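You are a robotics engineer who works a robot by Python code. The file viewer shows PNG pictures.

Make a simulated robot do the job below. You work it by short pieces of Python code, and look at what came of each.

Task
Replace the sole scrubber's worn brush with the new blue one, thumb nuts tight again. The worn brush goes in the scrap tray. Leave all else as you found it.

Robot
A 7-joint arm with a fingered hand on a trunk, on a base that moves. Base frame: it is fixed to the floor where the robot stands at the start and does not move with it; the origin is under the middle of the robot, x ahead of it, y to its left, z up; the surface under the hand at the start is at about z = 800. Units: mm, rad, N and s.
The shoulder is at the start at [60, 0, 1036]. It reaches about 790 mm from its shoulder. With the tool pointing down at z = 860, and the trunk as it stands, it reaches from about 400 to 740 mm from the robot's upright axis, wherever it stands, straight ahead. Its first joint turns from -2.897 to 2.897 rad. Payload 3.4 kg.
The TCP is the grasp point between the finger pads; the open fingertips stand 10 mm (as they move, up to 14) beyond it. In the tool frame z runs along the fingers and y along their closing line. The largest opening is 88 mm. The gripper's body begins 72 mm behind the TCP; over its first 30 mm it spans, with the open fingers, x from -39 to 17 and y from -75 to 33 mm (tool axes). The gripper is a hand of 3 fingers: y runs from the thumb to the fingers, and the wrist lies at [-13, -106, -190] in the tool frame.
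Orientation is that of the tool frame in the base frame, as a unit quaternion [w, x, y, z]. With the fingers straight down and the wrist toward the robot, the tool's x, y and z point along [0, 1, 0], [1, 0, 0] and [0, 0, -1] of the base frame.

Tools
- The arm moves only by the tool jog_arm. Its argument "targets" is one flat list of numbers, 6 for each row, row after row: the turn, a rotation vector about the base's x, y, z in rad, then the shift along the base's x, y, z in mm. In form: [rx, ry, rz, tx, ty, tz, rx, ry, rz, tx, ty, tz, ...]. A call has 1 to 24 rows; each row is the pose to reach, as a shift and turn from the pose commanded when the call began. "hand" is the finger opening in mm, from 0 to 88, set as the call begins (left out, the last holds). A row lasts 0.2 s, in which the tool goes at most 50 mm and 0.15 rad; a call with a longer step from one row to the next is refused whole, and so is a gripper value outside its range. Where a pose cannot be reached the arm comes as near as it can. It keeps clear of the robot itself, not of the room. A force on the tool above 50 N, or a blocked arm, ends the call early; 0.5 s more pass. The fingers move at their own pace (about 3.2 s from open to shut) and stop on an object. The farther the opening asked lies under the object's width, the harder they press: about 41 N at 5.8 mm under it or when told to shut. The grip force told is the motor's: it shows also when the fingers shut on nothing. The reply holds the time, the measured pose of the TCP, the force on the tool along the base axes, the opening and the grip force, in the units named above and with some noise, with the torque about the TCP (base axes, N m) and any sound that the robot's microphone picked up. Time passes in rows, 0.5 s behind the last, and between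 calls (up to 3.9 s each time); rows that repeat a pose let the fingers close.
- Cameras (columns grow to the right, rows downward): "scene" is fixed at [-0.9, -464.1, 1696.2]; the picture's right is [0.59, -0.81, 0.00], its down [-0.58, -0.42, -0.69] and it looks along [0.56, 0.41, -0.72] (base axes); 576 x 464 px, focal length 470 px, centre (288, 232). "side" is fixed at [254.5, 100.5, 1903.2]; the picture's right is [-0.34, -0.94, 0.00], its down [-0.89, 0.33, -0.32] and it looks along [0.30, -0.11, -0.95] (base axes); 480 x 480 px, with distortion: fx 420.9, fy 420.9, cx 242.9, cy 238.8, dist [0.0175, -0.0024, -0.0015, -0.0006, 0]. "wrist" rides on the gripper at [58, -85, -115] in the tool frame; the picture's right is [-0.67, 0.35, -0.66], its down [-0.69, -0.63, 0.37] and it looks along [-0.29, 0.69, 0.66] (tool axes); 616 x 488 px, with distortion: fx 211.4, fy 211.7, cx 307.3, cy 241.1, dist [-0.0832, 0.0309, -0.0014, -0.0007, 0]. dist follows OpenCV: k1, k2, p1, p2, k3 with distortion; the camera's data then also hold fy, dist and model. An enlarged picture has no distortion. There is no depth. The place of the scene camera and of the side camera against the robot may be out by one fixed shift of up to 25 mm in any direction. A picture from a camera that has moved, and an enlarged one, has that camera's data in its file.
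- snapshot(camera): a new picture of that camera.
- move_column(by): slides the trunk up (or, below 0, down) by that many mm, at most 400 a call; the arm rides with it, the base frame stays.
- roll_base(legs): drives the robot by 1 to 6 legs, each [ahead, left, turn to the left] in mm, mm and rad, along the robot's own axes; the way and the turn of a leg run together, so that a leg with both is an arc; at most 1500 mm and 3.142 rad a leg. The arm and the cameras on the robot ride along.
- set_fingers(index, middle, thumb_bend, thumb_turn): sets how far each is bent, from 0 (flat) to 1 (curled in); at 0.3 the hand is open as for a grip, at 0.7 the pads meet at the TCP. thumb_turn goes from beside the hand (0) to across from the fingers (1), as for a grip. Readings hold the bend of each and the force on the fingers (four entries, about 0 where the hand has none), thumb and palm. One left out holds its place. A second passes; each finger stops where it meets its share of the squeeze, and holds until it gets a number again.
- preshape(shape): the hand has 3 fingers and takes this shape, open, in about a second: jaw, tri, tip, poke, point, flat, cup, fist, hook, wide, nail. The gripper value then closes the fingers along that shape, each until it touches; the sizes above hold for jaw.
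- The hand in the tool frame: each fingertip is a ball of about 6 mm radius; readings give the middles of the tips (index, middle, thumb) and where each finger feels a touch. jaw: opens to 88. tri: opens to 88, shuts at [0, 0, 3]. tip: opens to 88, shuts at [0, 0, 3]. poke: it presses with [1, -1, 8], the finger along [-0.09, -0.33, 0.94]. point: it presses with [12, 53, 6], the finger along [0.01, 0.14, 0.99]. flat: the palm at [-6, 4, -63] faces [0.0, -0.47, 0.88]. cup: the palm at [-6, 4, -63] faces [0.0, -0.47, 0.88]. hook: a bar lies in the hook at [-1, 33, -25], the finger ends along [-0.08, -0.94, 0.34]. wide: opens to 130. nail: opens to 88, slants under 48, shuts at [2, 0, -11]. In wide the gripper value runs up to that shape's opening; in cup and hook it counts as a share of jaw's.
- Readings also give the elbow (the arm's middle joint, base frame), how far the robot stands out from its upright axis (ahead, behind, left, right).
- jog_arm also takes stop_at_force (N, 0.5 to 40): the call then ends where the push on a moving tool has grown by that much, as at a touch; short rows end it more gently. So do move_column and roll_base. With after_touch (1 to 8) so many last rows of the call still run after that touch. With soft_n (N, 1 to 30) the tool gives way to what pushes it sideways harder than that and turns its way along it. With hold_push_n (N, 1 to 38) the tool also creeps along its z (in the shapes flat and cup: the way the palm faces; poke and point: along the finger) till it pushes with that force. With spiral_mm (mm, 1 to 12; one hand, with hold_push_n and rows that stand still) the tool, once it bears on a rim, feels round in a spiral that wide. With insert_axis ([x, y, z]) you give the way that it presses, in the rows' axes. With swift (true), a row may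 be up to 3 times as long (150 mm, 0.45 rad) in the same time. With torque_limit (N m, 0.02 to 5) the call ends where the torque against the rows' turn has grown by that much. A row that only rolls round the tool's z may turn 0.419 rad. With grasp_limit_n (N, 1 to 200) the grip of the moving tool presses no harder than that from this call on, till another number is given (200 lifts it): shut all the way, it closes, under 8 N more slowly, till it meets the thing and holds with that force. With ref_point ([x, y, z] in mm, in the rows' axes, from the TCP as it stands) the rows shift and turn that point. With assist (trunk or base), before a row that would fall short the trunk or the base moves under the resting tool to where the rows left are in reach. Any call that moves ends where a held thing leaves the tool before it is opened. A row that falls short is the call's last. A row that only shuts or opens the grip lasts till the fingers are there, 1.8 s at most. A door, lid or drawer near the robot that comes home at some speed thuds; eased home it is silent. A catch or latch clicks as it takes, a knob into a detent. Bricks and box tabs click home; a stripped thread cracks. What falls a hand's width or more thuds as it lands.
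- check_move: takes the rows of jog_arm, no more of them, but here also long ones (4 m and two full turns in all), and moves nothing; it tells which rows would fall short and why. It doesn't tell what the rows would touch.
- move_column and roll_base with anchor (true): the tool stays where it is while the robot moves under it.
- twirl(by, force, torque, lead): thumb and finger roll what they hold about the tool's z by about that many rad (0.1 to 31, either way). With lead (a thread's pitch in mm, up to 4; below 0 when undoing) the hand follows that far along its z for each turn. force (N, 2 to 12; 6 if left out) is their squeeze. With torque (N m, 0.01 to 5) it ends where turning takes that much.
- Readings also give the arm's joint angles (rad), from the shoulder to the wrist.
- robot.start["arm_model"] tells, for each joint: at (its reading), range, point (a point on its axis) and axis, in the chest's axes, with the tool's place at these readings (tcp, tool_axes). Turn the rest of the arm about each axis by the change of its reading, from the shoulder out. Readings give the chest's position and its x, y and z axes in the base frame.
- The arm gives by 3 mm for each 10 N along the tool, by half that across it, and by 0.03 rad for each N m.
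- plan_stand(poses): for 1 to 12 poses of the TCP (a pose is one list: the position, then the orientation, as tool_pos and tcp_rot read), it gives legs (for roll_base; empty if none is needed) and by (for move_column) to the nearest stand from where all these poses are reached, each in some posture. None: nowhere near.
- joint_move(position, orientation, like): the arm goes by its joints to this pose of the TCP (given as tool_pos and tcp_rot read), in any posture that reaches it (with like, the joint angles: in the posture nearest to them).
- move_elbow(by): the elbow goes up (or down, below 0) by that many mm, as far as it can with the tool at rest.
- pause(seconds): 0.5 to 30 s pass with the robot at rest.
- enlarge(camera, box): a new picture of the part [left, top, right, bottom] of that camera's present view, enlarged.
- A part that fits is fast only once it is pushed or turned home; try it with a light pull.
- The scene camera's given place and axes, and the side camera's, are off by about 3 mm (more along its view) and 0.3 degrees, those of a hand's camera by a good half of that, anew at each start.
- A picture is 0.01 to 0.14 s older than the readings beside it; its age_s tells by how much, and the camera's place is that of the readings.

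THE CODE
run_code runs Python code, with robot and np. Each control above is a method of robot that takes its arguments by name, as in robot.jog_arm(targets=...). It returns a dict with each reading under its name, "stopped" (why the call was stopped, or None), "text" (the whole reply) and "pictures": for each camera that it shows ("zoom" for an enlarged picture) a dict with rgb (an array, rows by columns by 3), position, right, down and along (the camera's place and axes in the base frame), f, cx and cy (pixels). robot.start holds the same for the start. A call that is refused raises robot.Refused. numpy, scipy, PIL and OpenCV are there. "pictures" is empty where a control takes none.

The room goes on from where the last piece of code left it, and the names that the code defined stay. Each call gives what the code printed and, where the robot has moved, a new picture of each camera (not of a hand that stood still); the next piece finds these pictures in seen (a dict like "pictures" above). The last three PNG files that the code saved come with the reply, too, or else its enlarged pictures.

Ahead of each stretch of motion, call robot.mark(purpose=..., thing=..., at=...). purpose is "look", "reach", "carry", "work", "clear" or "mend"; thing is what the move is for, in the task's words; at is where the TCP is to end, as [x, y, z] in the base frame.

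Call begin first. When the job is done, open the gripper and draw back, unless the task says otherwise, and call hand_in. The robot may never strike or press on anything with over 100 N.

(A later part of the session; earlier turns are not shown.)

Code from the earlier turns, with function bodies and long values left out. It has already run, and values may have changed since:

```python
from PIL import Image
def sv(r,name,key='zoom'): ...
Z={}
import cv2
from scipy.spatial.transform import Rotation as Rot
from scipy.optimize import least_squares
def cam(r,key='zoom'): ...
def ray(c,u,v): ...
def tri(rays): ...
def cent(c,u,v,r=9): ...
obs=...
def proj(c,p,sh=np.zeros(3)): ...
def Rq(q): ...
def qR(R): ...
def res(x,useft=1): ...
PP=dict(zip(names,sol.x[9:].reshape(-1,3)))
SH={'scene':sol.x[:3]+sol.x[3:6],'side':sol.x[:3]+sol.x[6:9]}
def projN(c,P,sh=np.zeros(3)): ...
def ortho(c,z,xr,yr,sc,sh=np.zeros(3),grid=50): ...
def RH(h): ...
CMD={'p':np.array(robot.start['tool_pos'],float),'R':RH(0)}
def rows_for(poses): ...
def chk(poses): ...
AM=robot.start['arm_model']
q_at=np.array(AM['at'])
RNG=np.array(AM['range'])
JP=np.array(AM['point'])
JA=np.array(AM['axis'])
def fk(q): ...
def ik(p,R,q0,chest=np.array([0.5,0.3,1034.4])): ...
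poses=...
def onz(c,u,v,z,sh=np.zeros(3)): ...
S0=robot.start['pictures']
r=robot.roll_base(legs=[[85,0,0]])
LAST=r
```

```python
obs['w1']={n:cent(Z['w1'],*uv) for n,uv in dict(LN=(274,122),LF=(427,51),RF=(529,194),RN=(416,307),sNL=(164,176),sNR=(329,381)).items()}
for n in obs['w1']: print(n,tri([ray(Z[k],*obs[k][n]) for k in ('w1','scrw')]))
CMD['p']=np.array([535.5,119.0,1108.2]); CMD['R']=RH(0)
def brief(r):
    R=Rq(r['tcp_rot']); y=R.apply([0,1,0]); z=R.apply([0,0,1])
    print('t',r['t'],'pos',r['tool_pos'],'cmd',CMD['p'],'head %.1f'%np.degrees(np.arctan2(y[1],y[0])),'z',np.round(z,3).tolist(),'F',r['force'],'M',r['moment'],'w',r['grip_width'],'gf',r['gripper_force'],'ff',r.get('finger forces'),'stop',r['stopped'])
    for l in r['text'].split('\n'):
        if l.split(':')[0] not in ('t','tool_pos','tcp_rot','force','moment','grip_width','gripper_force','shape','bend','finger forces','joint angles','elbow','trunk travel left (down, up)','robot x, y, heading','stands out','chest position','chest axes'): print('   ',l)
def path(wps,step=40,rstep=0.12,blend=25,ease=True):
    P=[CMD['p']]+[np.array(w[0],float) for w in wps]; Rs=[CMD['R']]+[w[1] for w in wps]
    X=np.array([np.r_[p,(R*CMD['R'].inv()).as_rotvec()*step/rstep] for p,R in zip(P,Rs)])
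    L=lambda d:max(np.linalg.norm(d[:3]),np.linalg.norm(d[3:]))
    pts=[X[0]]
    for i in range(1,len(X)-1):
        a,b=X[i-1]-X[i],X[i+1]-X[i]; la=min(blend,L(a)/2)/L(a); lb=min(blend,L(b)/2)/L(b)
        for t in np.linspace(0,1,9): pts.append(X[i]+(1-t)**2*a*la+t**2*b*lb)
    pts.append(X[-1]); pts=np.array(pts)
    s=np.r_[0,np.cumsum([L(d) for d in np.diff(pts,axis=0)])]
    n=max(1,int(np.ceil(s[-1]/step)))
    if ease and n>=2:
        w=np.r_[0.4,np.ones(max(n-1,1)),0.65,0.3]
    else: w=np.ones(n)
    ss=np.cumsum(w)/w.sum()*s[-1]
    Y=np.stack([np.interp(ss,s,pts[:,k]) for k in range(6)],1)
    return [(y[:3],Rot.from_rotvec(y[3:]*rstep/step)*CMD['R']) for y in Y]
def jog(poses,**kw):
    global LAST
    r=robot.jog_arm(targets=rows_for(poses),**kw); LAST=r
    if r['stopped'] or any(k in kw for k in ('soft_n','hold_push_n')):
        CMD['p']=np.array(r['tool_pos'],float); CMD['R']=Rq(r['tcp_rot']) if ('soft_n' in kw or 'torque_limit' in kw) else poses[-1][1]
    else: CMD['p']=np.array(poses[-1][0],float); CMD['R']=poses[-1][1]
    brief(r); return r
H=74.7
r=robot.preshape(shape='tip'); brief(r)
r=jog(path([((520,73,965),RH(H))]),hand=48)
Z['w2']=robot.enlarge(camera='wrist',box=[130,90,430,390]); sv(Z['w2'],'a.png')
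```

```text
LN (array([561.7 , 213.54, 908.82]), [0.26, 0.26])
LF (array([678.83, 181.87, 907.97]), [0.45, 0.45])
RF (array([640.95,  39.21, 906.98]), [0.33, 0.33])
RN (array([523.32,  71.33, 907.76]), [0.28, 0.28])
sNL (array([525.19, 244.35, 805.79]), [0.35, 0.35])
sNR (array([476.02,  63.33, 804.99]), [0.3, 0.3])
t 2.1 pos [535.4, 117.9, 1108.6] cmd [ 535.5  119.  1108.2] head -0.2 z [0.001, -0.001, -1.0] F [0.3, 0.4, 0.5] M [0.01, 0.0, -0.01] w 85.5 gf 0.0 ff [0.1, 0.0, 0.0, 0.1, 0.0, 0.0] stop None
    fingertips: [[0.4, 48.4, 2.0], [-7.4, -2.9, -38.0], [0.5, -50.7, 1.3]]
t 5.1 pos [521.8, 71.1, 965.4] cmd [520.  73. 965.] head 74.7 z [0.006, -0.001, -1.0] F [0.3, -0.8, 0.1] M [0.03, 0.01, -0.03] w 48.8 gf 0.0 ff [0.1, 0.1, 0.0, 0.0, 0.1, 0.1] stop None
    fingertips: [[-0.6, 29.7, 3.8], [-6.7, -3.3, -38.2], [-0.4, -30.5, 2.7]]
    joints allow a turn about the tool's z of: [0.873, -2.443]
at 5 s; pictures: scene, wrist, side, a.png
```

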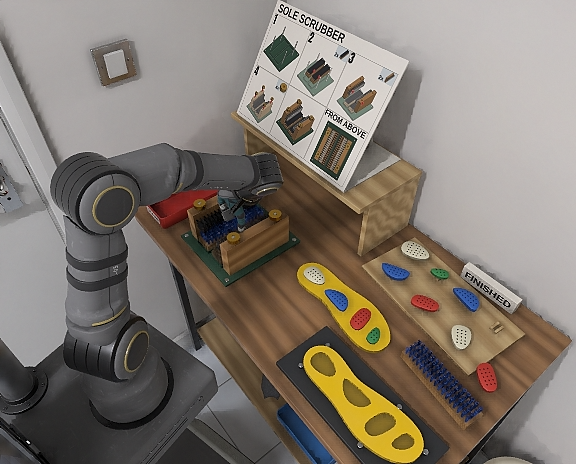

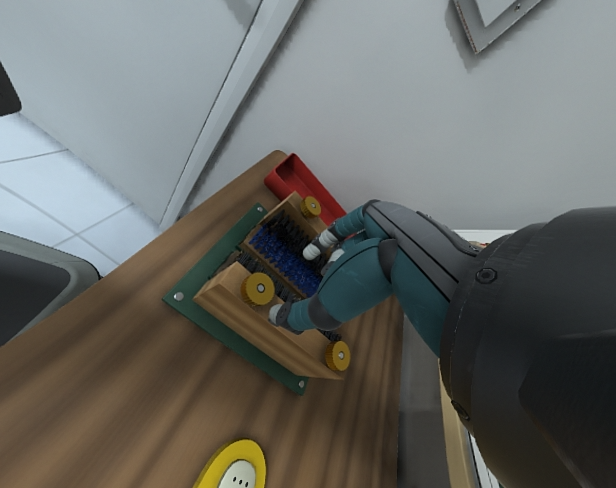

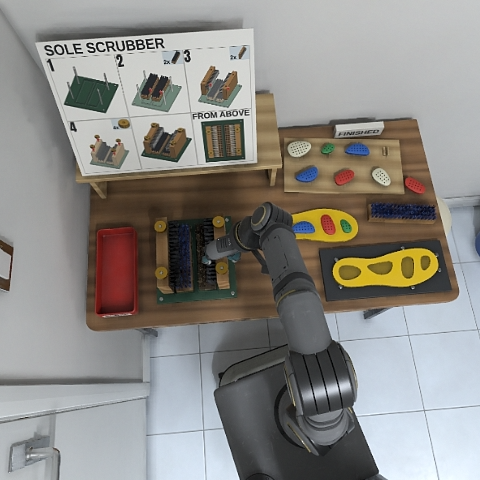

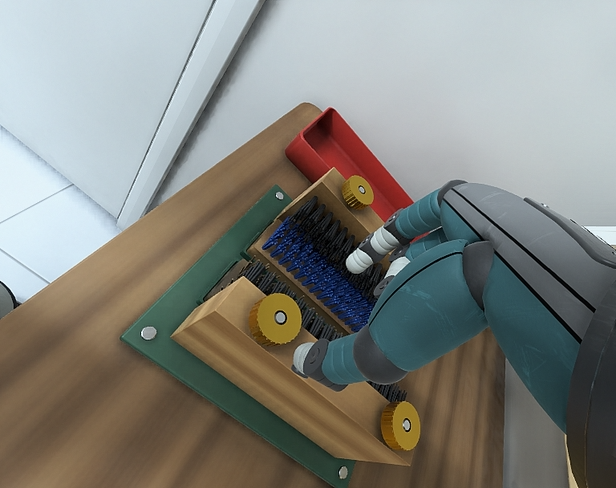

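```python
ps=[]
for i in range(5):
    s=robot.snapshot(camera='wrist'); c=s['pictures']['wrist']; ps.append(np.r_[c['position'],1000*np.array(c['along'])])
print(s['text'],s.keys()); print(np.array(ps))
Z['w2b']=robot.enlarge(camera='wrist',box=[160,190,370,400]); sv(Z['w2b'],'a.png')
Z['s2']=robot.enlarge(camera='side',box=[145,205,245,305]); sv(Z['s2'],'b.png')
Z['c2']=robot.enlarge(camera='scene',box=[190,175,300,265]); sv(Z['c2'],'c.png')
```

```text
taken dict_keys(['stopped', 'text', 'taken', 'pictures'])
[[ 442.3    2.8 1080.1  462.7  593.2 -658.9]
 [ 442.3    2.8 1080.1  462.7  593.2 -658.9]
 [ 442.3    2.8 1080.1  462.7  593.2 -658.9]
 [ 442.3    2.8 1080.1  462.7  593.2 -658.9]
 [ 442.3    2.8 1080.1  462.7  593.2 -658.9]]
at 5 s; pictures: a.png, b.png, c.png
```

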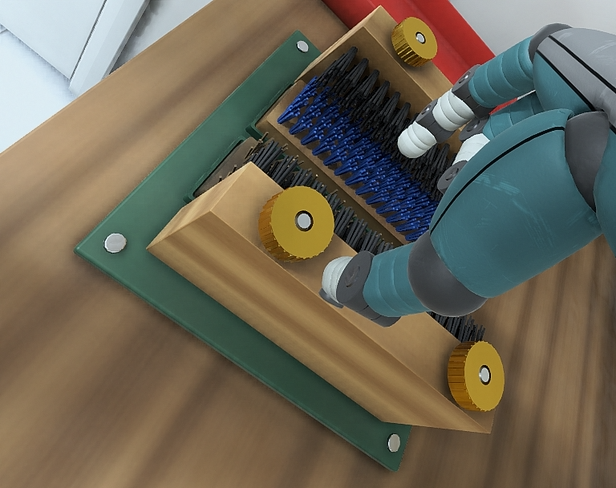

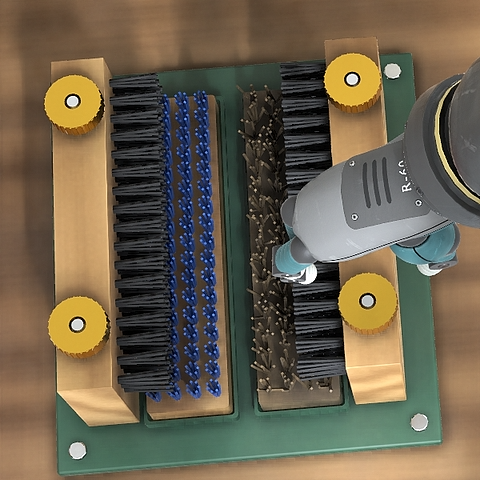

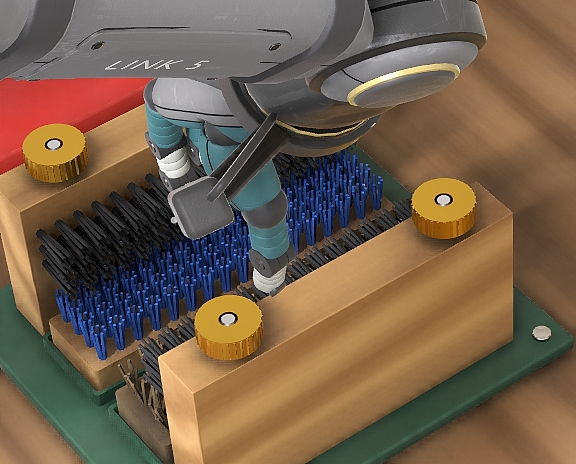

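```python
obs['w2b']={n:cent(Z['w2b'],*uv,r=11) for n,uv in dict(LN=(420,37),RF=(485,374),RN=(304,220),sNL=(302,46),sNR=(115,243),sFR=(394,442)).items()}
obs['s2']={n:cent(Z['s2'],*uv) for n,uv in dict(sNR=(419,421)).items()}
# block corners (right side brush): t/b top/bottom, N/F near/far, O/I outer/inner
obs['rn']=dict(tNO=(128,280.5),tNI=(90,241),tFO=(466,91),tFI=(427,56),bNO=(146,412),bFO=(467,225))
obs['w2b'].update(tNO=(210,211),tNI=(249,161),tFO=(491,433),bNO=(147,248),bFO=(386,422))
obs['rnw']=dict(tNO=(426,426),tNI=(370,345),bNO=(304,462),bNI=(254,395))
obs['s2'].update(tNO=(402,363),tNI=(346,367),tFO=(377,37),tFI=(324,41),bNO=(405,400),bNI=(354,404))
KIND={'scr':'scene','rn':'scene','c2':'scene','p5':'side','s2':'side','scrw':'w0','rnw':'w0','w1':'w1','w2b':'w2'}
def adj(c,dp,dr,local=False):
    c=dict(cam(c)); M=np.array([c['right'],c['down'],c['along']],float).T
    if local: dp=M@dp; dr=M@dr
    M=Rot.from_rotvec(dr).as_matrix()@M
    c['position']=np.array(c['position'])+dp; c['right'],c['down'],c['along']=M.T
    return c
def BA():
    global CAL,PP
    nm=sorted({n for k in obs for n in obs[k]}); ws=sorted({v for v in KIND.values() if v[0]=='w'})
    def unpack(x):
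        d=dict(sh=x[:3],scene=x[3:9],side=x[9:15],he=x[15:21]); 
        for i,w in enumerate(ws): d[w]=x[21+6*i:27+6*i]
        return d,x[21+6*len(ws):].reshape(-1,3)
    def f(x):
        d,P=unpack(x); r=[]
        for k in obs:
            c=fix(Z[k],KIND[k],d)
            for n,uv in obs[k].items(): r+=list((proj(c,P[nm.index(n)])-uv)/(1.2 if n[0] in 'tb' else 0.7))
        r+=list(d['sh']/15)
        for k in ('scene','side'): r+=list(d[k][:3]/3)+list(d[k][3:]/5)
        r+=list(d['he'][:3]/1.5)+list(d['he'][3:]/2.8)
        for w in ws: r+=list(d[w][:3]/0.5)+list(d[w][3:]/2)
        return np.array(r)
    x0=np.r_[np.zeros(21+6*len(ws)),np.concatenate([PP.get(n,[560,80,880]) for n in nm])]
    s=least_squares(f,x0,method='lm'); CAL,P=unpack(s.x); PP=dict(zip(nm,P))
    sd=np.sqrt(np.diag(np.linalg.inv(s.jac.T@s.jac)))[21+6*len(ws):].reshape(-1,3)
    print('cost',s.cost,len(s.fun)-len(s.x)); print(CAL)
    for n,e in zip(nm,sd): print(n,PP[n],e)
def fix(c,kind,d=None):
    d=d or CAL
    if kind in ('scene','side'): return adj(c,d['sh']+d[kind][:3],d[kind][3:]/1000)
    c=adj(c,d['he'][:3],d['he'][3:]/1000,True)
    return adj(c,d[kind][:3],d[kind][3:]/1000) if kind in d else c
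BA()
tips=np.array(LAST['tool_pos'])+Rq(LAST['tcp_rot']).apply(np.array(LAST['fingertips']))
for t in tips: print(t,proj(fix(Z['w2b'],'w'),t),proj(fix(Z['s2'],'side'),t),proj(fix(Z['c2'],'scene'),t))
```

```text
cost 15.266720371939668 64
{'sh': array([ 3.64, 11.  , -8.01]), 'scene': array([-0.21, -0.61, -1.29,  0.79, -0.68, -2.01]), 'side': array([ 0.35,  1.05,  0.97,  1.16, -0.81,  1.41]), 'he': array([-0.52,  0.92, -1.15, -0.49, -1.77,  0.35]), 'w0': array([ 0.12,  0.11, -0.07,  0.68, -0.53,  1.24]), 'w1': array([-0.19,  0.  , -0.07, -0.17,  0.95, -0.45]), 'w2': array([ 0.07, -0.12,  0.15, -0.27,  0.17, -0.75])}
LF [673.66 182.46 911.18] [1.28 0.92 2.27]
LN [558.33 213.95 910.92] [0.88 0.88 2.04]
RF [635.39  41.92 911.09] [1.04 0.85 2.05]
RN [519.77  73.34 911.66] [0.76 0.78 1.97]
bFO [661.63  20.36 807.24] [1.96 1.21 3.12]
bNI [493.12  95.05 813.63] [1.42 1.04 4.48]
bNO [487.46  67.85 808.92] [0.89 0.88 2.47]
sFR [671.11  11.08 809.53] [1.4  0.99 2.65]
sNL [522.02 244.52 808.75] [0.94 1.07 2.52]
sNR [472.92  65.35 809.45] [0.86 0.85 2.41]
tFI [667.49  47.43 894.91] [1.39 1.02 2.44]
tFO [659.74  20.34 895.35] [1.34 0.96 2.25]
tNI [494.82  94.14 895.83] [0.8  0.79 2.07]
tNO [487.62  67.45 895.09] [0.8  0.8  2.08]
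[530.23  99.59 961.63] [414.22 140.09] [303.32 272.32] [187.12 198.93]
[ 527.17   66.18 1003.64] [489.69 184.26] [366.95 229.91] [233.74 162.67]
[514.16  41.57 962.68] [345.93 277.05] [428.56 262.05] [266.67 275.49]
at 5 s; pictures: none, as the robot has not moved
```

```python
def draw(c,lines,up=1,crop=None,col=(255,0,0)):
    im=np.asarray(c['rgb']).astype(np.uint8)
    im=cv2.resize(im,None,fx=up,fy=up,interpolation=cv2.INTER_CUBIC)
    for L in lines:
        uv=(projN(c,np.array(L,float))+0.5)*up-0.5
        cv2.polylines(im,[(uv*16).astype(np.int32)],False,col,1,cv2.LINE_AA,4)
    if crop is not None:
        u,v=((proj(c,crop[0])+0.5)*up).astype(int); h=crop[1]*up; im=im[max(v-h,0):v+h,max(u-h,0):u+h]
    return im
def circ(p,r,z): a=np.linspace(0,2*np.pi,60); return np.c_[p[0]+r*np.cos(a),p[1]+r*np.sin(a),np.full(60,z)]
L=[circ(PP['RN'],15,910.8),circ(PP['RN'],15,898.8),circ(PP['RN'],4,910.8)]
ims=[draw(fix(Z[k],KIND[k]),L,3,(PP['RN'],70)) for k in ('rn','w2b','rnw')]
Image.fromarray(np.hstack(ims)).save('a.png')
Z['ln']=robot.enlarge(camera='wrist',box=[240,185,343,267]); sv(Z['ln'],'b.png')
Z['lnc']=robot.enlarge(camera='scene',box=[180,175,260,240]); sv(Z['lnc'],'c.png')
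```

```text
at 5 s; pictures: a.png, b.png, c.png
```

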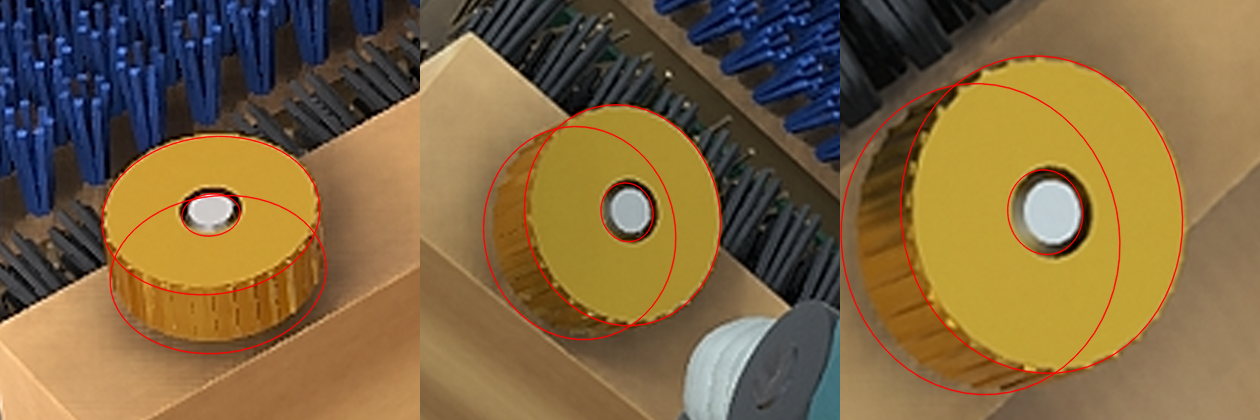

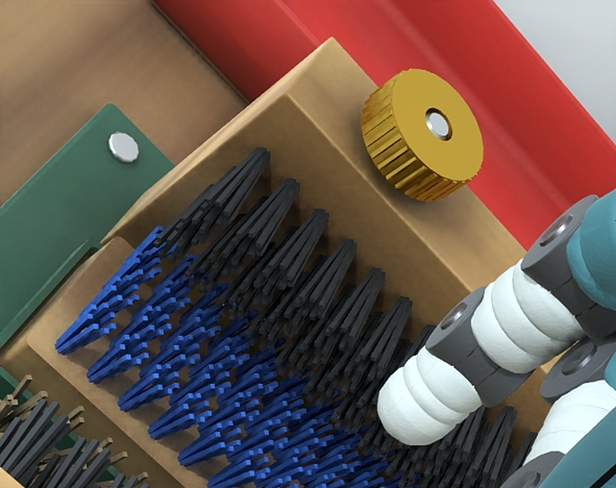

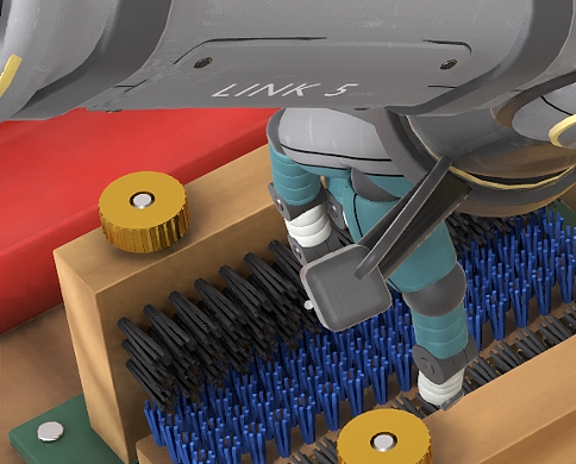

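```python
def sync(k=1.0): CMD['p']=CMD['p']+k*(np.array(LAST['tool_pos'])-CMD['p'])
def wz(name='a.png',box=(215,205,375,335),key=None):
    r=robot.enlarge(camera='wrist',box=list(box)); sv(r,name)
    if key: Z[key]=r
    return r
sync()
RN=np.array([519.8,73.3,909.3]); RF=np.array([635.4,41.9,909.0])
r=jog(path([(RN,RH(H))],step=20),hand=42)
wz(key='w3')
Z['s3']=robot.enlarge(camera='side',box=[175,220,255,300]); sv(Z['s3'],'b.png')
Z['c3']=robot.enlarge(camera='scene',box=[190,195,286,272]); sv(Z['c3'],'c.png')
```

```text
t 6.6 pos [520.5, 73.5, 908.7] cmd [519.8  73.3 909.3] head 74.7 z [0.006, -0.001, -1.0] F [0.5, -0.3, -0.1] M [0.02, -0.01, 0.01] w 40.8 gf 0.0 ff [0.0, 0.0, 0.0, 0.0, 0.0, 0.0] stop None
    fingertips: [[0.9, 26.8, 3.0], [-6.5, -3.3, -39.5], [-0.2, -27.4, 1.8]]
    joints allow a turn about the tool's z of: [0.873, -2.618]
at 7 s; pictures: scene, wrist, side, a.png, b.png, c.png
```

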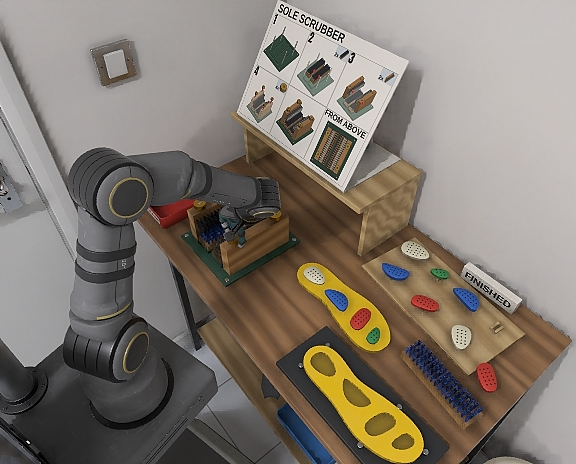

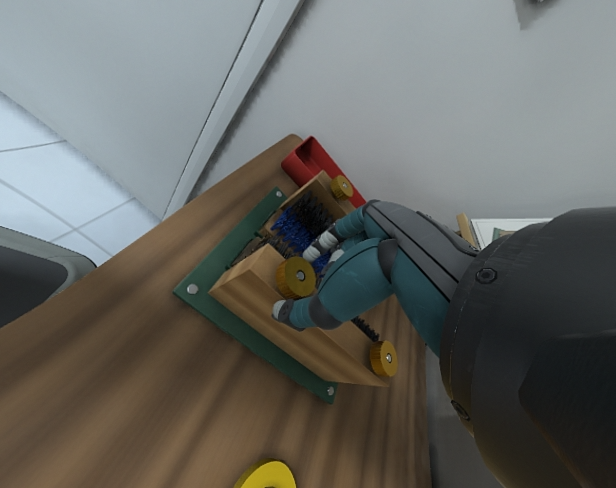

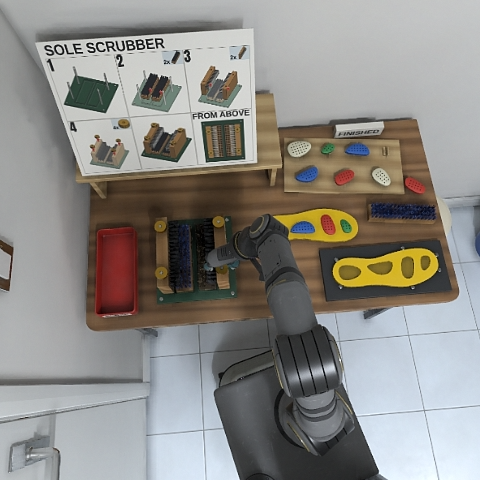

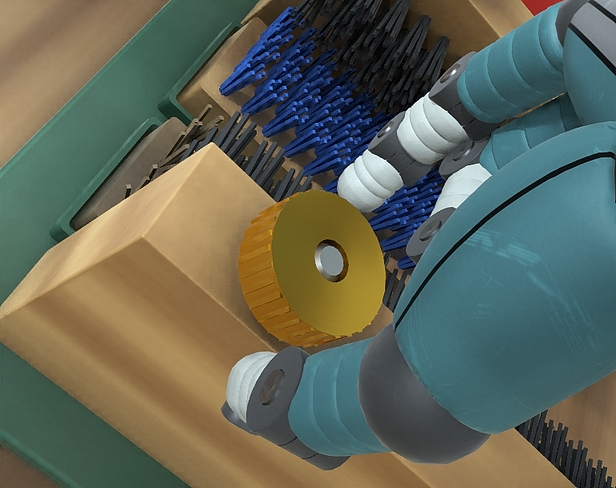

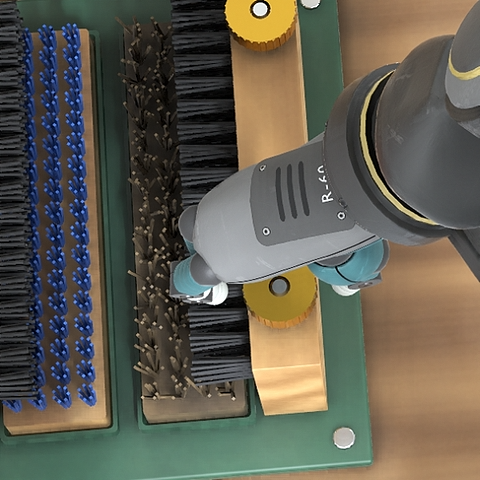

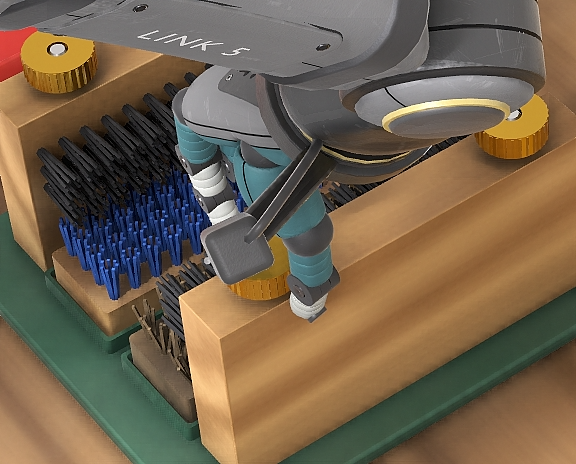

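```python
obs['w3']={'RN':cent(Z['w3'],330,261,r=16)}; KIND['w3']='w3'
print(obs['w3'],proj(fix(Z['w3'],'w'),PP['RN']))
robot.mark(purpose='work',thing='near thumb nut of the right side brush',at=[520,73,922])
r=robot.twirl(by=-12.6,force=8,torque=0.8,lead=-1.25); LAST=r; brief(r)
wz(key='w4')
Z['s4']=robot.enlarge(camera='side',box=[175,220,255,300]); sv(Z['s4'],'b.png')
Z['c4']=robot.enlarge(camera='scene',box=[190,195,286,272]); sv(Z['c4'],'c.png')
```

```text
{'RN': (np.float64(328.9713831478537), np.float64(260.3783783783784))} [337.7  260.45]
t 81.9 pos [519.6, 75.3, 912.2] cmd [519.8  73.3 909.3] head -155.3 z [-0.002, 0.008, -1.0] F [-0.5, -0.4, -0.4] M [-0.03, 0.02, -0.01] w 30.8 gf 0.1 ff [0.0, 0.0, 0.0, 0.0, 0.0, 0.0] stop None
    mean force: [-0.54, 0.09, -0.06]
    fingertips: [[1.8, 21.8, 3.7], [-7.3, -4.1, -41.3], [-0.5, -23.1, 2.8]]
    fingers rolled: -11.694
    strokes: 9
at 82 s; pictures: scene, wrist, side, a.png, b.png, c.png
```

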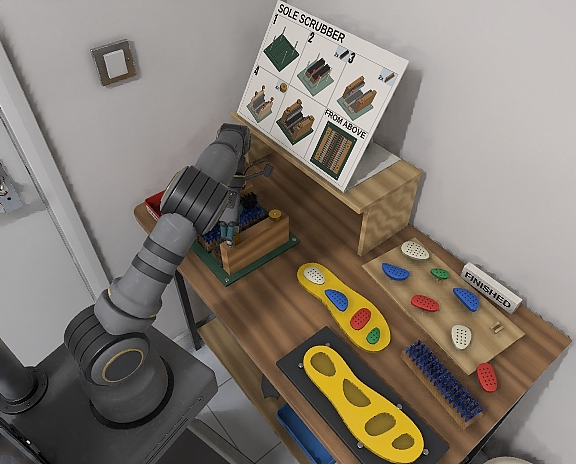

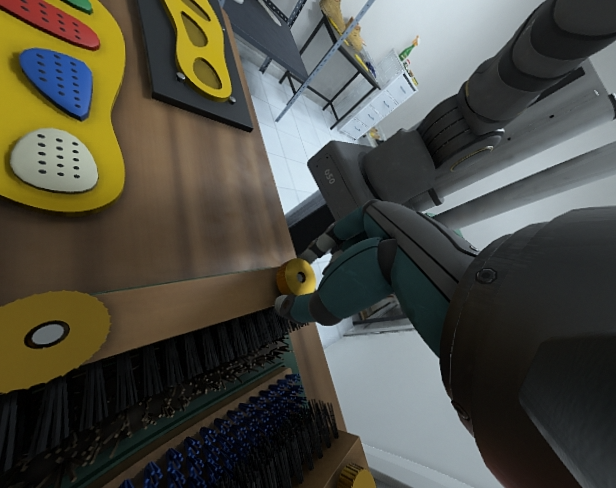

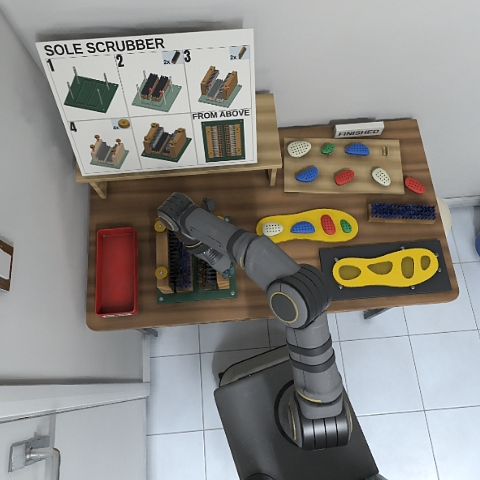

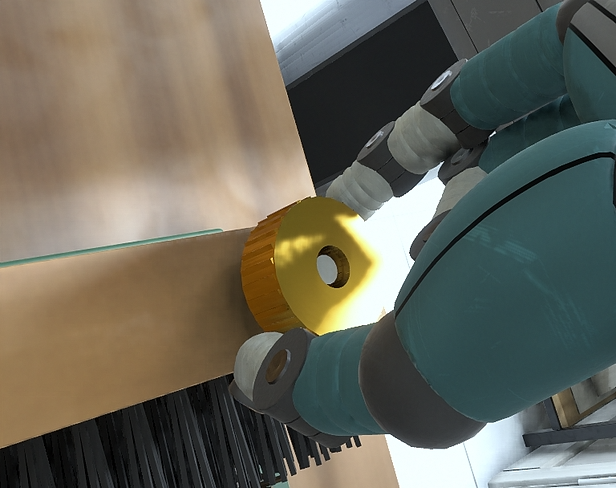

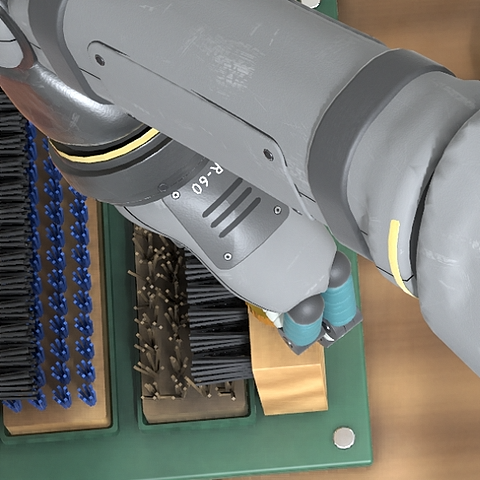

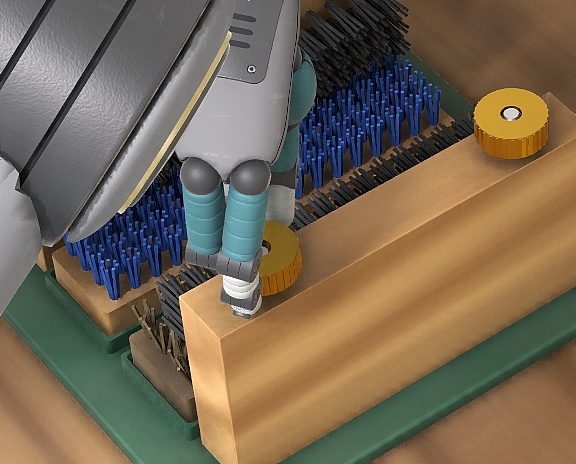

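```python
print(LAST['text'])
def fitcirc(c,pts,r,p0):
    def f(x):
        return [np.hypot(*(onz(c,u,v,x[2])[:2]-x[:2]))-r for u,v in pts]
    return least_squares(f,p0).x
ims=[]
for k,kk in (('c3','scene'),('c4','scene')):
    ims.append(draw(fix(Z[k],kk),[circ(PP['RN'],15,911.2),circ(PP['RN'],15,901.2)],4,(PP['RN'],60)))
Image.fromarray(np.hstack(ims)).save('a.png')
ims=[]
for k in ('w3','w4'):
    ims.append(cv2.resize(np.asarray(cam(Z[k])['rgb'])[180:360,225:405].astype(np.uint8),None,fx=3,fy=3,interpolation=cv2.INTER_CUBIC))
Image.fromarray(np.hstack(ims)).save('b.png')
Z['w4b']=robot.enlarge(camera='wrist',box=[0,230,380,488]); sv(Z['w4b'],'c.png')
```

```text
t: 81.9
tool_pos: [519.6, 75.3, 912.2]
tcp_rot: [-0.003, 0.842, -0.54, -0.003]
force: [-0.5, -0.4, -0.4]
mean force: [-0.54, 0.09, -0.06]
moment: [-0.03, 0.02, -0.01]
grip_width: 30.8
gripper_force: 0.1
shape: tip
bend: [0.55, 0.95, 0.56, 1.0]
finger forces: [0.0, 0.0, 0.0, 0.0, 0.0, 0.0]
fingertips: [[1.8, 21.8, 3.7], [-7.3, -4.1, -41.3], [-0.5, -23.1, 2.8]]
joint angles: [0.223, 0.813, 0.756, 1.379, -0.463, 1.808, -2.993]
elbow: [354.7, -21.9, 1196.4]
trunk travel left (down, up): [-509.0, 81.0]
robot x, y, heading: [86.9, 3.3, -0.0]
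stands out: [584.0, 245.0, 240.0, 237.0]
chest position: [86.8, 1.0, 1035.3]
chest axes: [[1.0, -0.0018, 0.0], [0.0018, 1.0, -0.0006], [0.0, 0.0006, 1.0]]
fingers rolled: -11.694
strokes: 9
at 82 s; pictures: a.png, b.png, c.png
```

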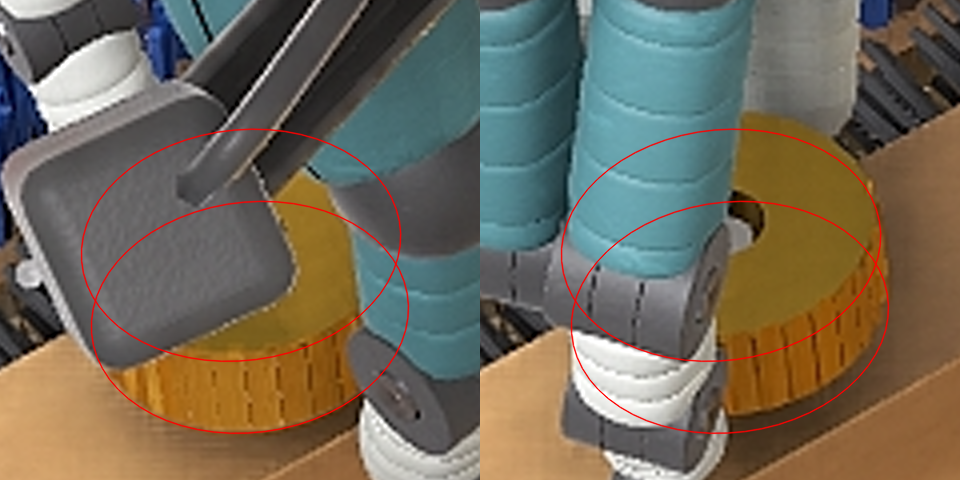

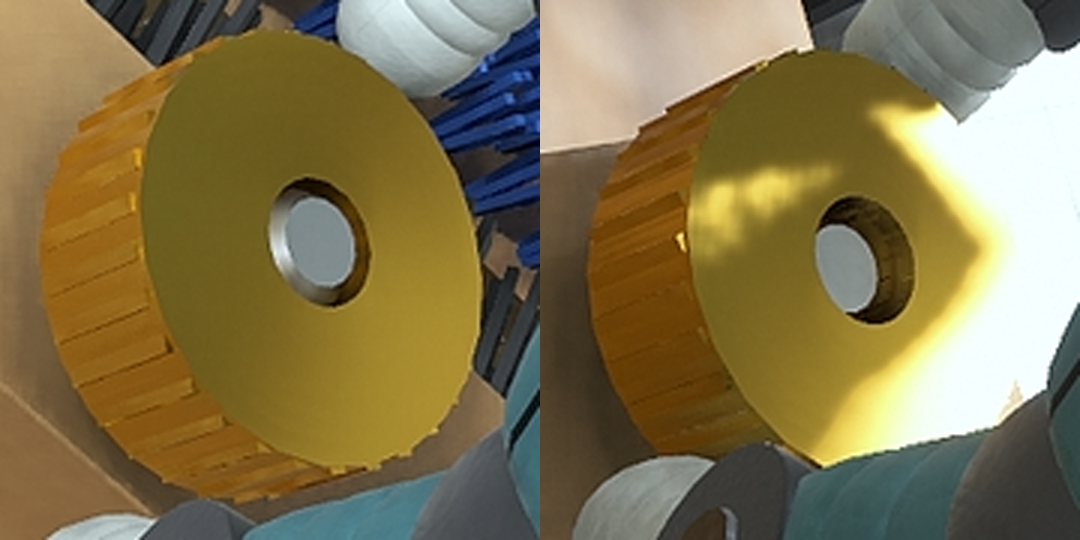

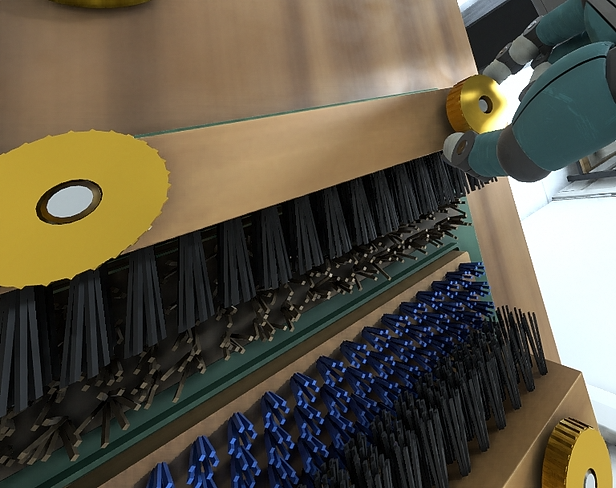

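```python
obs['w3']={'RN':(225+322/3-0.33,180+241/3-0.33)}
obs['w4']={'RN':(225+(846-540)/3-0.33,180+269/3-0.33)}; KIND['w4']='w4'
obs['w4b']={'RF':(70,201.5)}; KIND['w4b']='w4'
BA()
r=robot.twirl(by=-31,force=6,lead=-1.25); LAST=r; brief(r)
wz(key='w5')
Z['c5']=robot.enlarge(camera='scene',box=[190,195,286,272]); sv(Z['c5'],'c.png')
```

```text
cost 19.473701775830378 70
{'sh': array([ 1.93, 11.15, -7.34]), 'scene': array([-0.46, -0.97, -1.3 ,  0.34, -0.38, -2.1 ]), 'side': array([ 0.54,  1.41,  1.01,  0.7 , -0.39,  1.07]), 'he': array([-1.59,  0.61, -2.07, -1.94, -1.82, -0.34]), 'w0': array([-0.1 , -0.1 , -0.06, -0.35,  0.2 ,  0.43]), 'w1': array([-0.35, -0.24, -0.12, -1.39,  1.68, -1.04]), 'w2': array([-0.18,  0.19,  0.03,  0.65,  1.37, -0.15]), 'w3': array([ 0.19,  0.34,  0.34,  0.99, -0.78,  0.21]), 'w4': array([ 0.44, -0.19, -0.19, -0.42, -1.17,  0.34])}
LF [672.2  182.46 910.53] [1.   0.67 2.07]
LN [556.8  214.06 910.34] [0.58 0.63 1.86]
RF [633.74  41.76 910.73] [0.68 0.47 1.87]
RN [518.16  73.27 911.07] [0.38 0.36 1.7 ]
bFO [660.01  20.1  806.74] [1.81 0.96 2.93]
bNI [491.37  94.95 813.03] [1.23 0.8  4.33]
bNO [485.7   67.69 808.34] [0.56 0.53 2.19]
sFR [669.52  10.83 809.02] [1.13 0.66 2.38]
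sNL [520.36 244.55 808.1 ] [0.64 0.8  2.23]
sNR [471.14  65.19 808.88] [0.5  0.49 2.13]
tFI [665.96  47.27 894.4 ] [1.15 0.75 2.26]
tFO [658.16  20.13 894.93] [1.08 0.65 2.08]
tNI [493.24  94.14 895.19] [0.49 0.45 1.88]
tNO [486.01  67.4  894.47] [0.48 0.44 1.89]
t 151.6 pos [518.6, 73.8, 913.4] cmd [519.8  73.3 909.3] head -155.2 z [-0.013, 0.027, -1.0] F [0.4, 0.6, -0.8] M [-0.04, 0.0, 0.02] w 30.8 gf 0.1 ff [0.0, 0.1, 0.0, 0.0, 0.1, 0.0] stop None
    mean force: [0.2, -0.43, 0.06]
    fingertips: [[0.3, 22.0, 2.4], [-7.0, -3.4, -41.0], [-0.5, -23.1, 2.8]]
    fingers rolled: -8.395
    strokes: 9
at 152 s; pictures: scene, wrist, side, a.png, c.png
```

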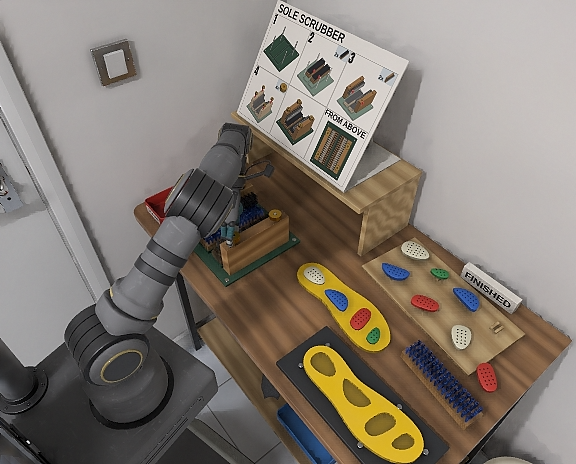

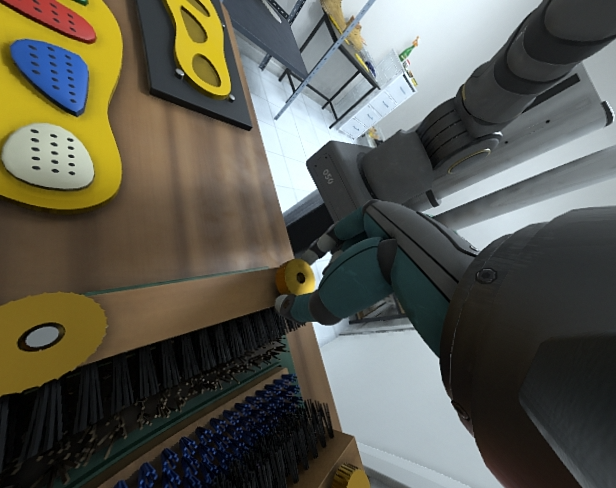

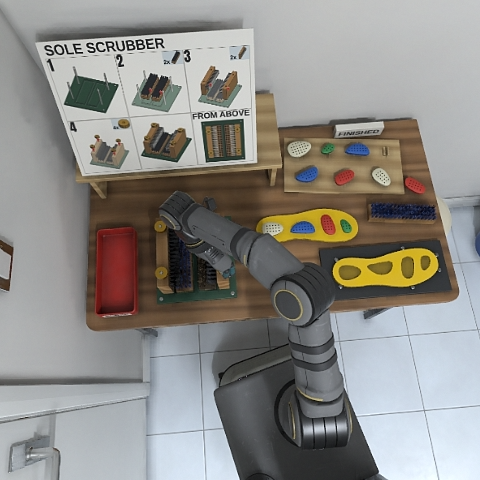

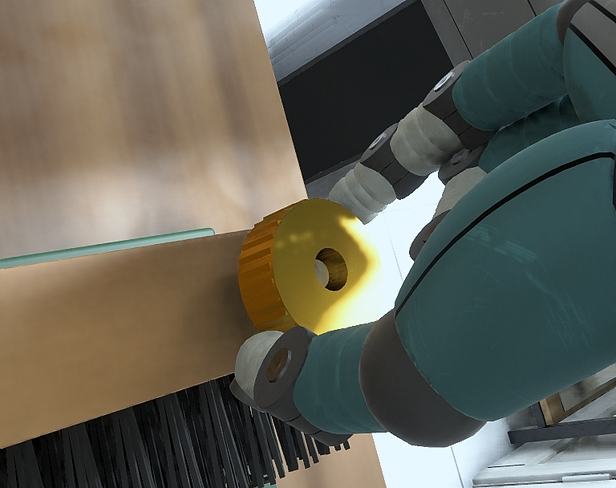

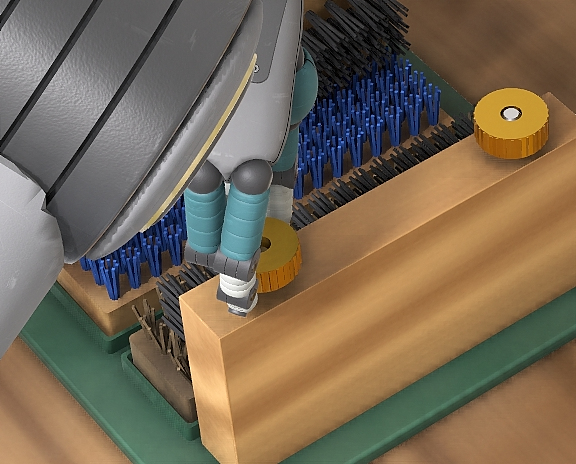

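```python
print(LAST['text'])
ims=[]
for k,dz in (('c4',2.4),('c5',4.0)):
    ims.append(draw(fix(Z[k],'scene'),[circ(PP['RN'],15,910.7+dz),circ(PP['RN'],15,900.7+dz)],4,(PP['RN'],60)))
Image.fromarray(np.hstack(ims)).save('a.png')
```

```text
t: 151.6
tool_pos: [518.6, 73.8, 913.4]
tcp_rot: [-0.008, 0.842, -0.539, -0.013]
force: [0.4, 0.6, -0.8]
mean force: [0.2, -0.43, 0.06]
moment: [-0.04, 0.0, 0.02]
grip_width: 30.8
gripper_force: 0.1
shape: tip
bend: [0.55, 0.94, 0.56, 1.0]
finger forces: [0.0, 0.1, 0.0, 0.0, 0.1, 0.0]
fingertips: [[0.3, 22.0, 2.4], [-7.0, -3.4, -41.0], [-0.5, -23.1, 2.8]]
joint angles: [0.264, 0.831, 0.81, 1.379, -0.48, 1.822, -2.985]
elbow: [356.6, -30.3, 1192.0]
trunk travel left (down, up): [-509.0, 81.0]
robot x, y, heading: [86.9, 3.3, -0.0]
stands out: [585.0, 245.0, 240.0, 237.0]
chest position: [86.8, 0.9, 1035.3]
chest axes: [[1.0, -0.0018, 0.0], [0.0018, 1.0, -0.0006], [0.0, 0.0006, 1.0]]
fingers rolled: -8.395
strokes: 9
at 152 s; pictures: a.png
```

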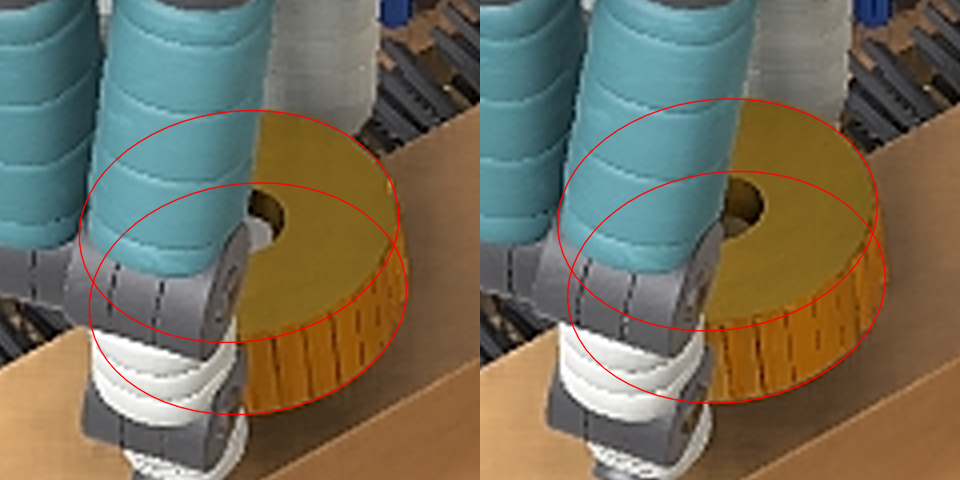

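```python
def head(r):
    y=Rq(r['tcp_rot']).apply([0,1,0]); return np.degrees(np.arctan2(y[1],y[0]))
CMD['p']=np.array(LAST['tool_pos']); CMD['R']=Rq(LAST['tcp_rot'])
RN[:2]=PP['RN'][:2]
r=jog(path([((RN[0],RN[1],913.2),RH(H))],rstep=0.14),hand=38)
print(r['joint angles'])
```

```text
t 155.7 pos [516.8, 72.9, 912.3] cmd [518.16  73.27 913.2 ] head 74.8 z [0.004, -0.001, -1.0] F [-0.2, 0.3, 0.0] M [0.02, 0.01, 0.04] w 36.1 gf 0.0 ff [0.0, 0.0, 0.1, 0.1, 0.0, 0.0] stop None
    fingertips: [[-0.2, 25.3, 4.8], [-7.0, -2.7, -39.8], [-0.3, -25.2, 2.7]]
    joints allow a turn about the tool's z of: [0.873, -2.618]
[0.731, 0.321, 0.709, 2.03, 0.6, 0.817, -1.778]
at 156 s; pictures: scene, wrist, side
```

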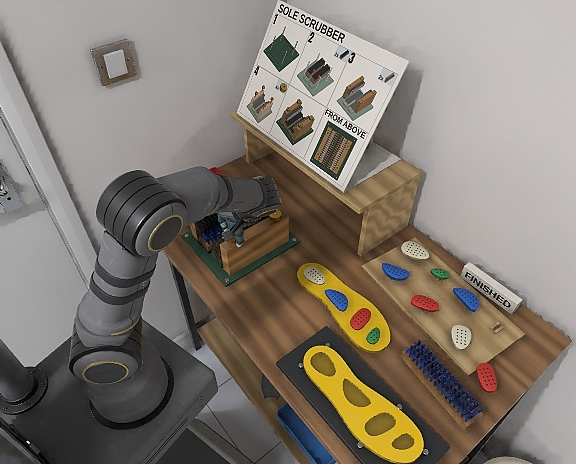

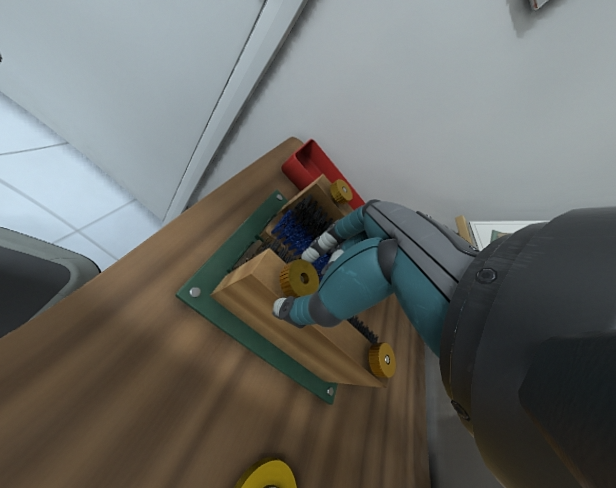

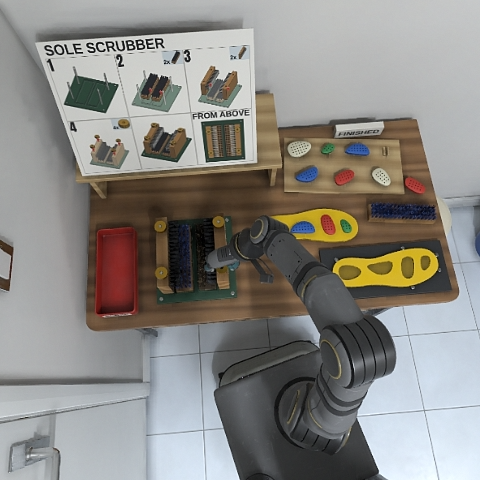

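```python
wz(key='w6')
c=fix(Z['w6'],'w')
Image.fromarray(draw(c,[circ(PP['RN'],15,914.7),circ(PP['RN'],15,904.7),circ(PP['RN'],4.3,914.7)],2,(PP['RN'],160))).save('a.png')
def totool(p,r=None): r=r or LAST; return Rq(r['tcp_rot']).inv().apply(np.array(p)-np.array(r['tool_pos']))
print(totool([RN[0],RN[1],909.7]))
```

```text
[-1.21  0.71  2.61]
at 156 s; pictures: a.png
```

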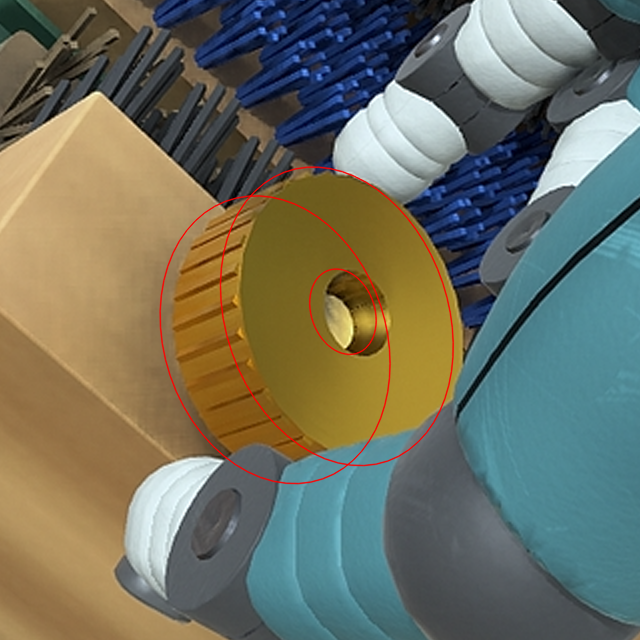

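```python
def toolcam(c,r=None):
    r=r or LAST; c=dict(c); Ri=Rq(r['tcp_rot']).inv()
    c['position']=Ri.apply(np.array(c['position'])-np.array(r['tool_pos']))
    for k in ('right','down','along'): c[k]=Ri.apply(c[k])
    return c
TC=toolcam(fix(Z['w6'],'w')); print(TC['position'],[proj(TC,p) for p in [(0,0,-1.7),(1,0,-1.7),(0,1,-1.7),(0,0,-0.7)]],[proj(TC,p) for p in LAST['fingertips']])
u0=((proj(c,PP['RN'])+0.5)*2).astype(int)-320; print((u0+np.array([357,313])+0.5)/2-0.5)
r=jog([(CMD['p']+[2.0,0.0,1.0],RH(H))])
r=robot.twirl(by=-31,force=6,lead=-1.25); LAST=r; brief(r); print(r['joint angles'])
wz(key='w7')
Z['c7']=robot.enlarge(camera='scene',box=[190,195,286,272]); sv(Z['c7'],'c.png')
```

```text
[  58.8   -87.16 -116.18] [array([330.01, 268.83]), array([326.57, 265.62]), array([331.88, 265.04]), array([326.83, 270.08])] [array([353.98, 192.31]), array([498.29, 250.83]), array([263.44, 381.78])]
[344.75 270.25]
t 156.4 pos [519.7, 73.0, 914.4] cmd [520.16  73.27 914.2 ] head 74.8 z [0.004, -0.001, -1.0] F [-0.2, 0.2, 0.3] M [0.01, -0.03, 0.01] w 36.1 gf 0.1 ff [0.0, 0.1, 0.1, 0.0, 0.0, 0.0] stop None
    fingertips: [[-0.2, 25.3, 4.8], [-7.0, -2.7, -39.8], [-0.3, -25.2, 2.7]]
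    joints allow a turn about the tool's z of: [0.873, -2.618]
t 175.4 pos [517.7, 75.8, 918.8] cmd [520.16  73.27 914.2 ] head -154.9 z [-0.001, -0.002, -1.0] F [0.5, -1.0, -1.1] M [-0.01, -0.03, -0.03] w 23.8 gf 6.2 ff [5.7, 0.0, 0.0, 0.0, 6.3, 0.0] stop it has come off its thread and is still held
    fingertips: [[1.2, 16.9, 3.7], [-7.0, -0.8, -50.0], [0.3, -19.1, 2.3]]
    touch: [[-0.2, 13.2, 3.0], -, [0.0, -14.2, 2.5]]
    fingers rolled: -4.363
    strokes: 3
    stopped: it has come off its thread and is still held
[0.253, 0.824, 0.819, 1.379, -0.497, 1.838, -2.964]
at 175 s; pictures: scene, wrist, side, a.png, c.png
```

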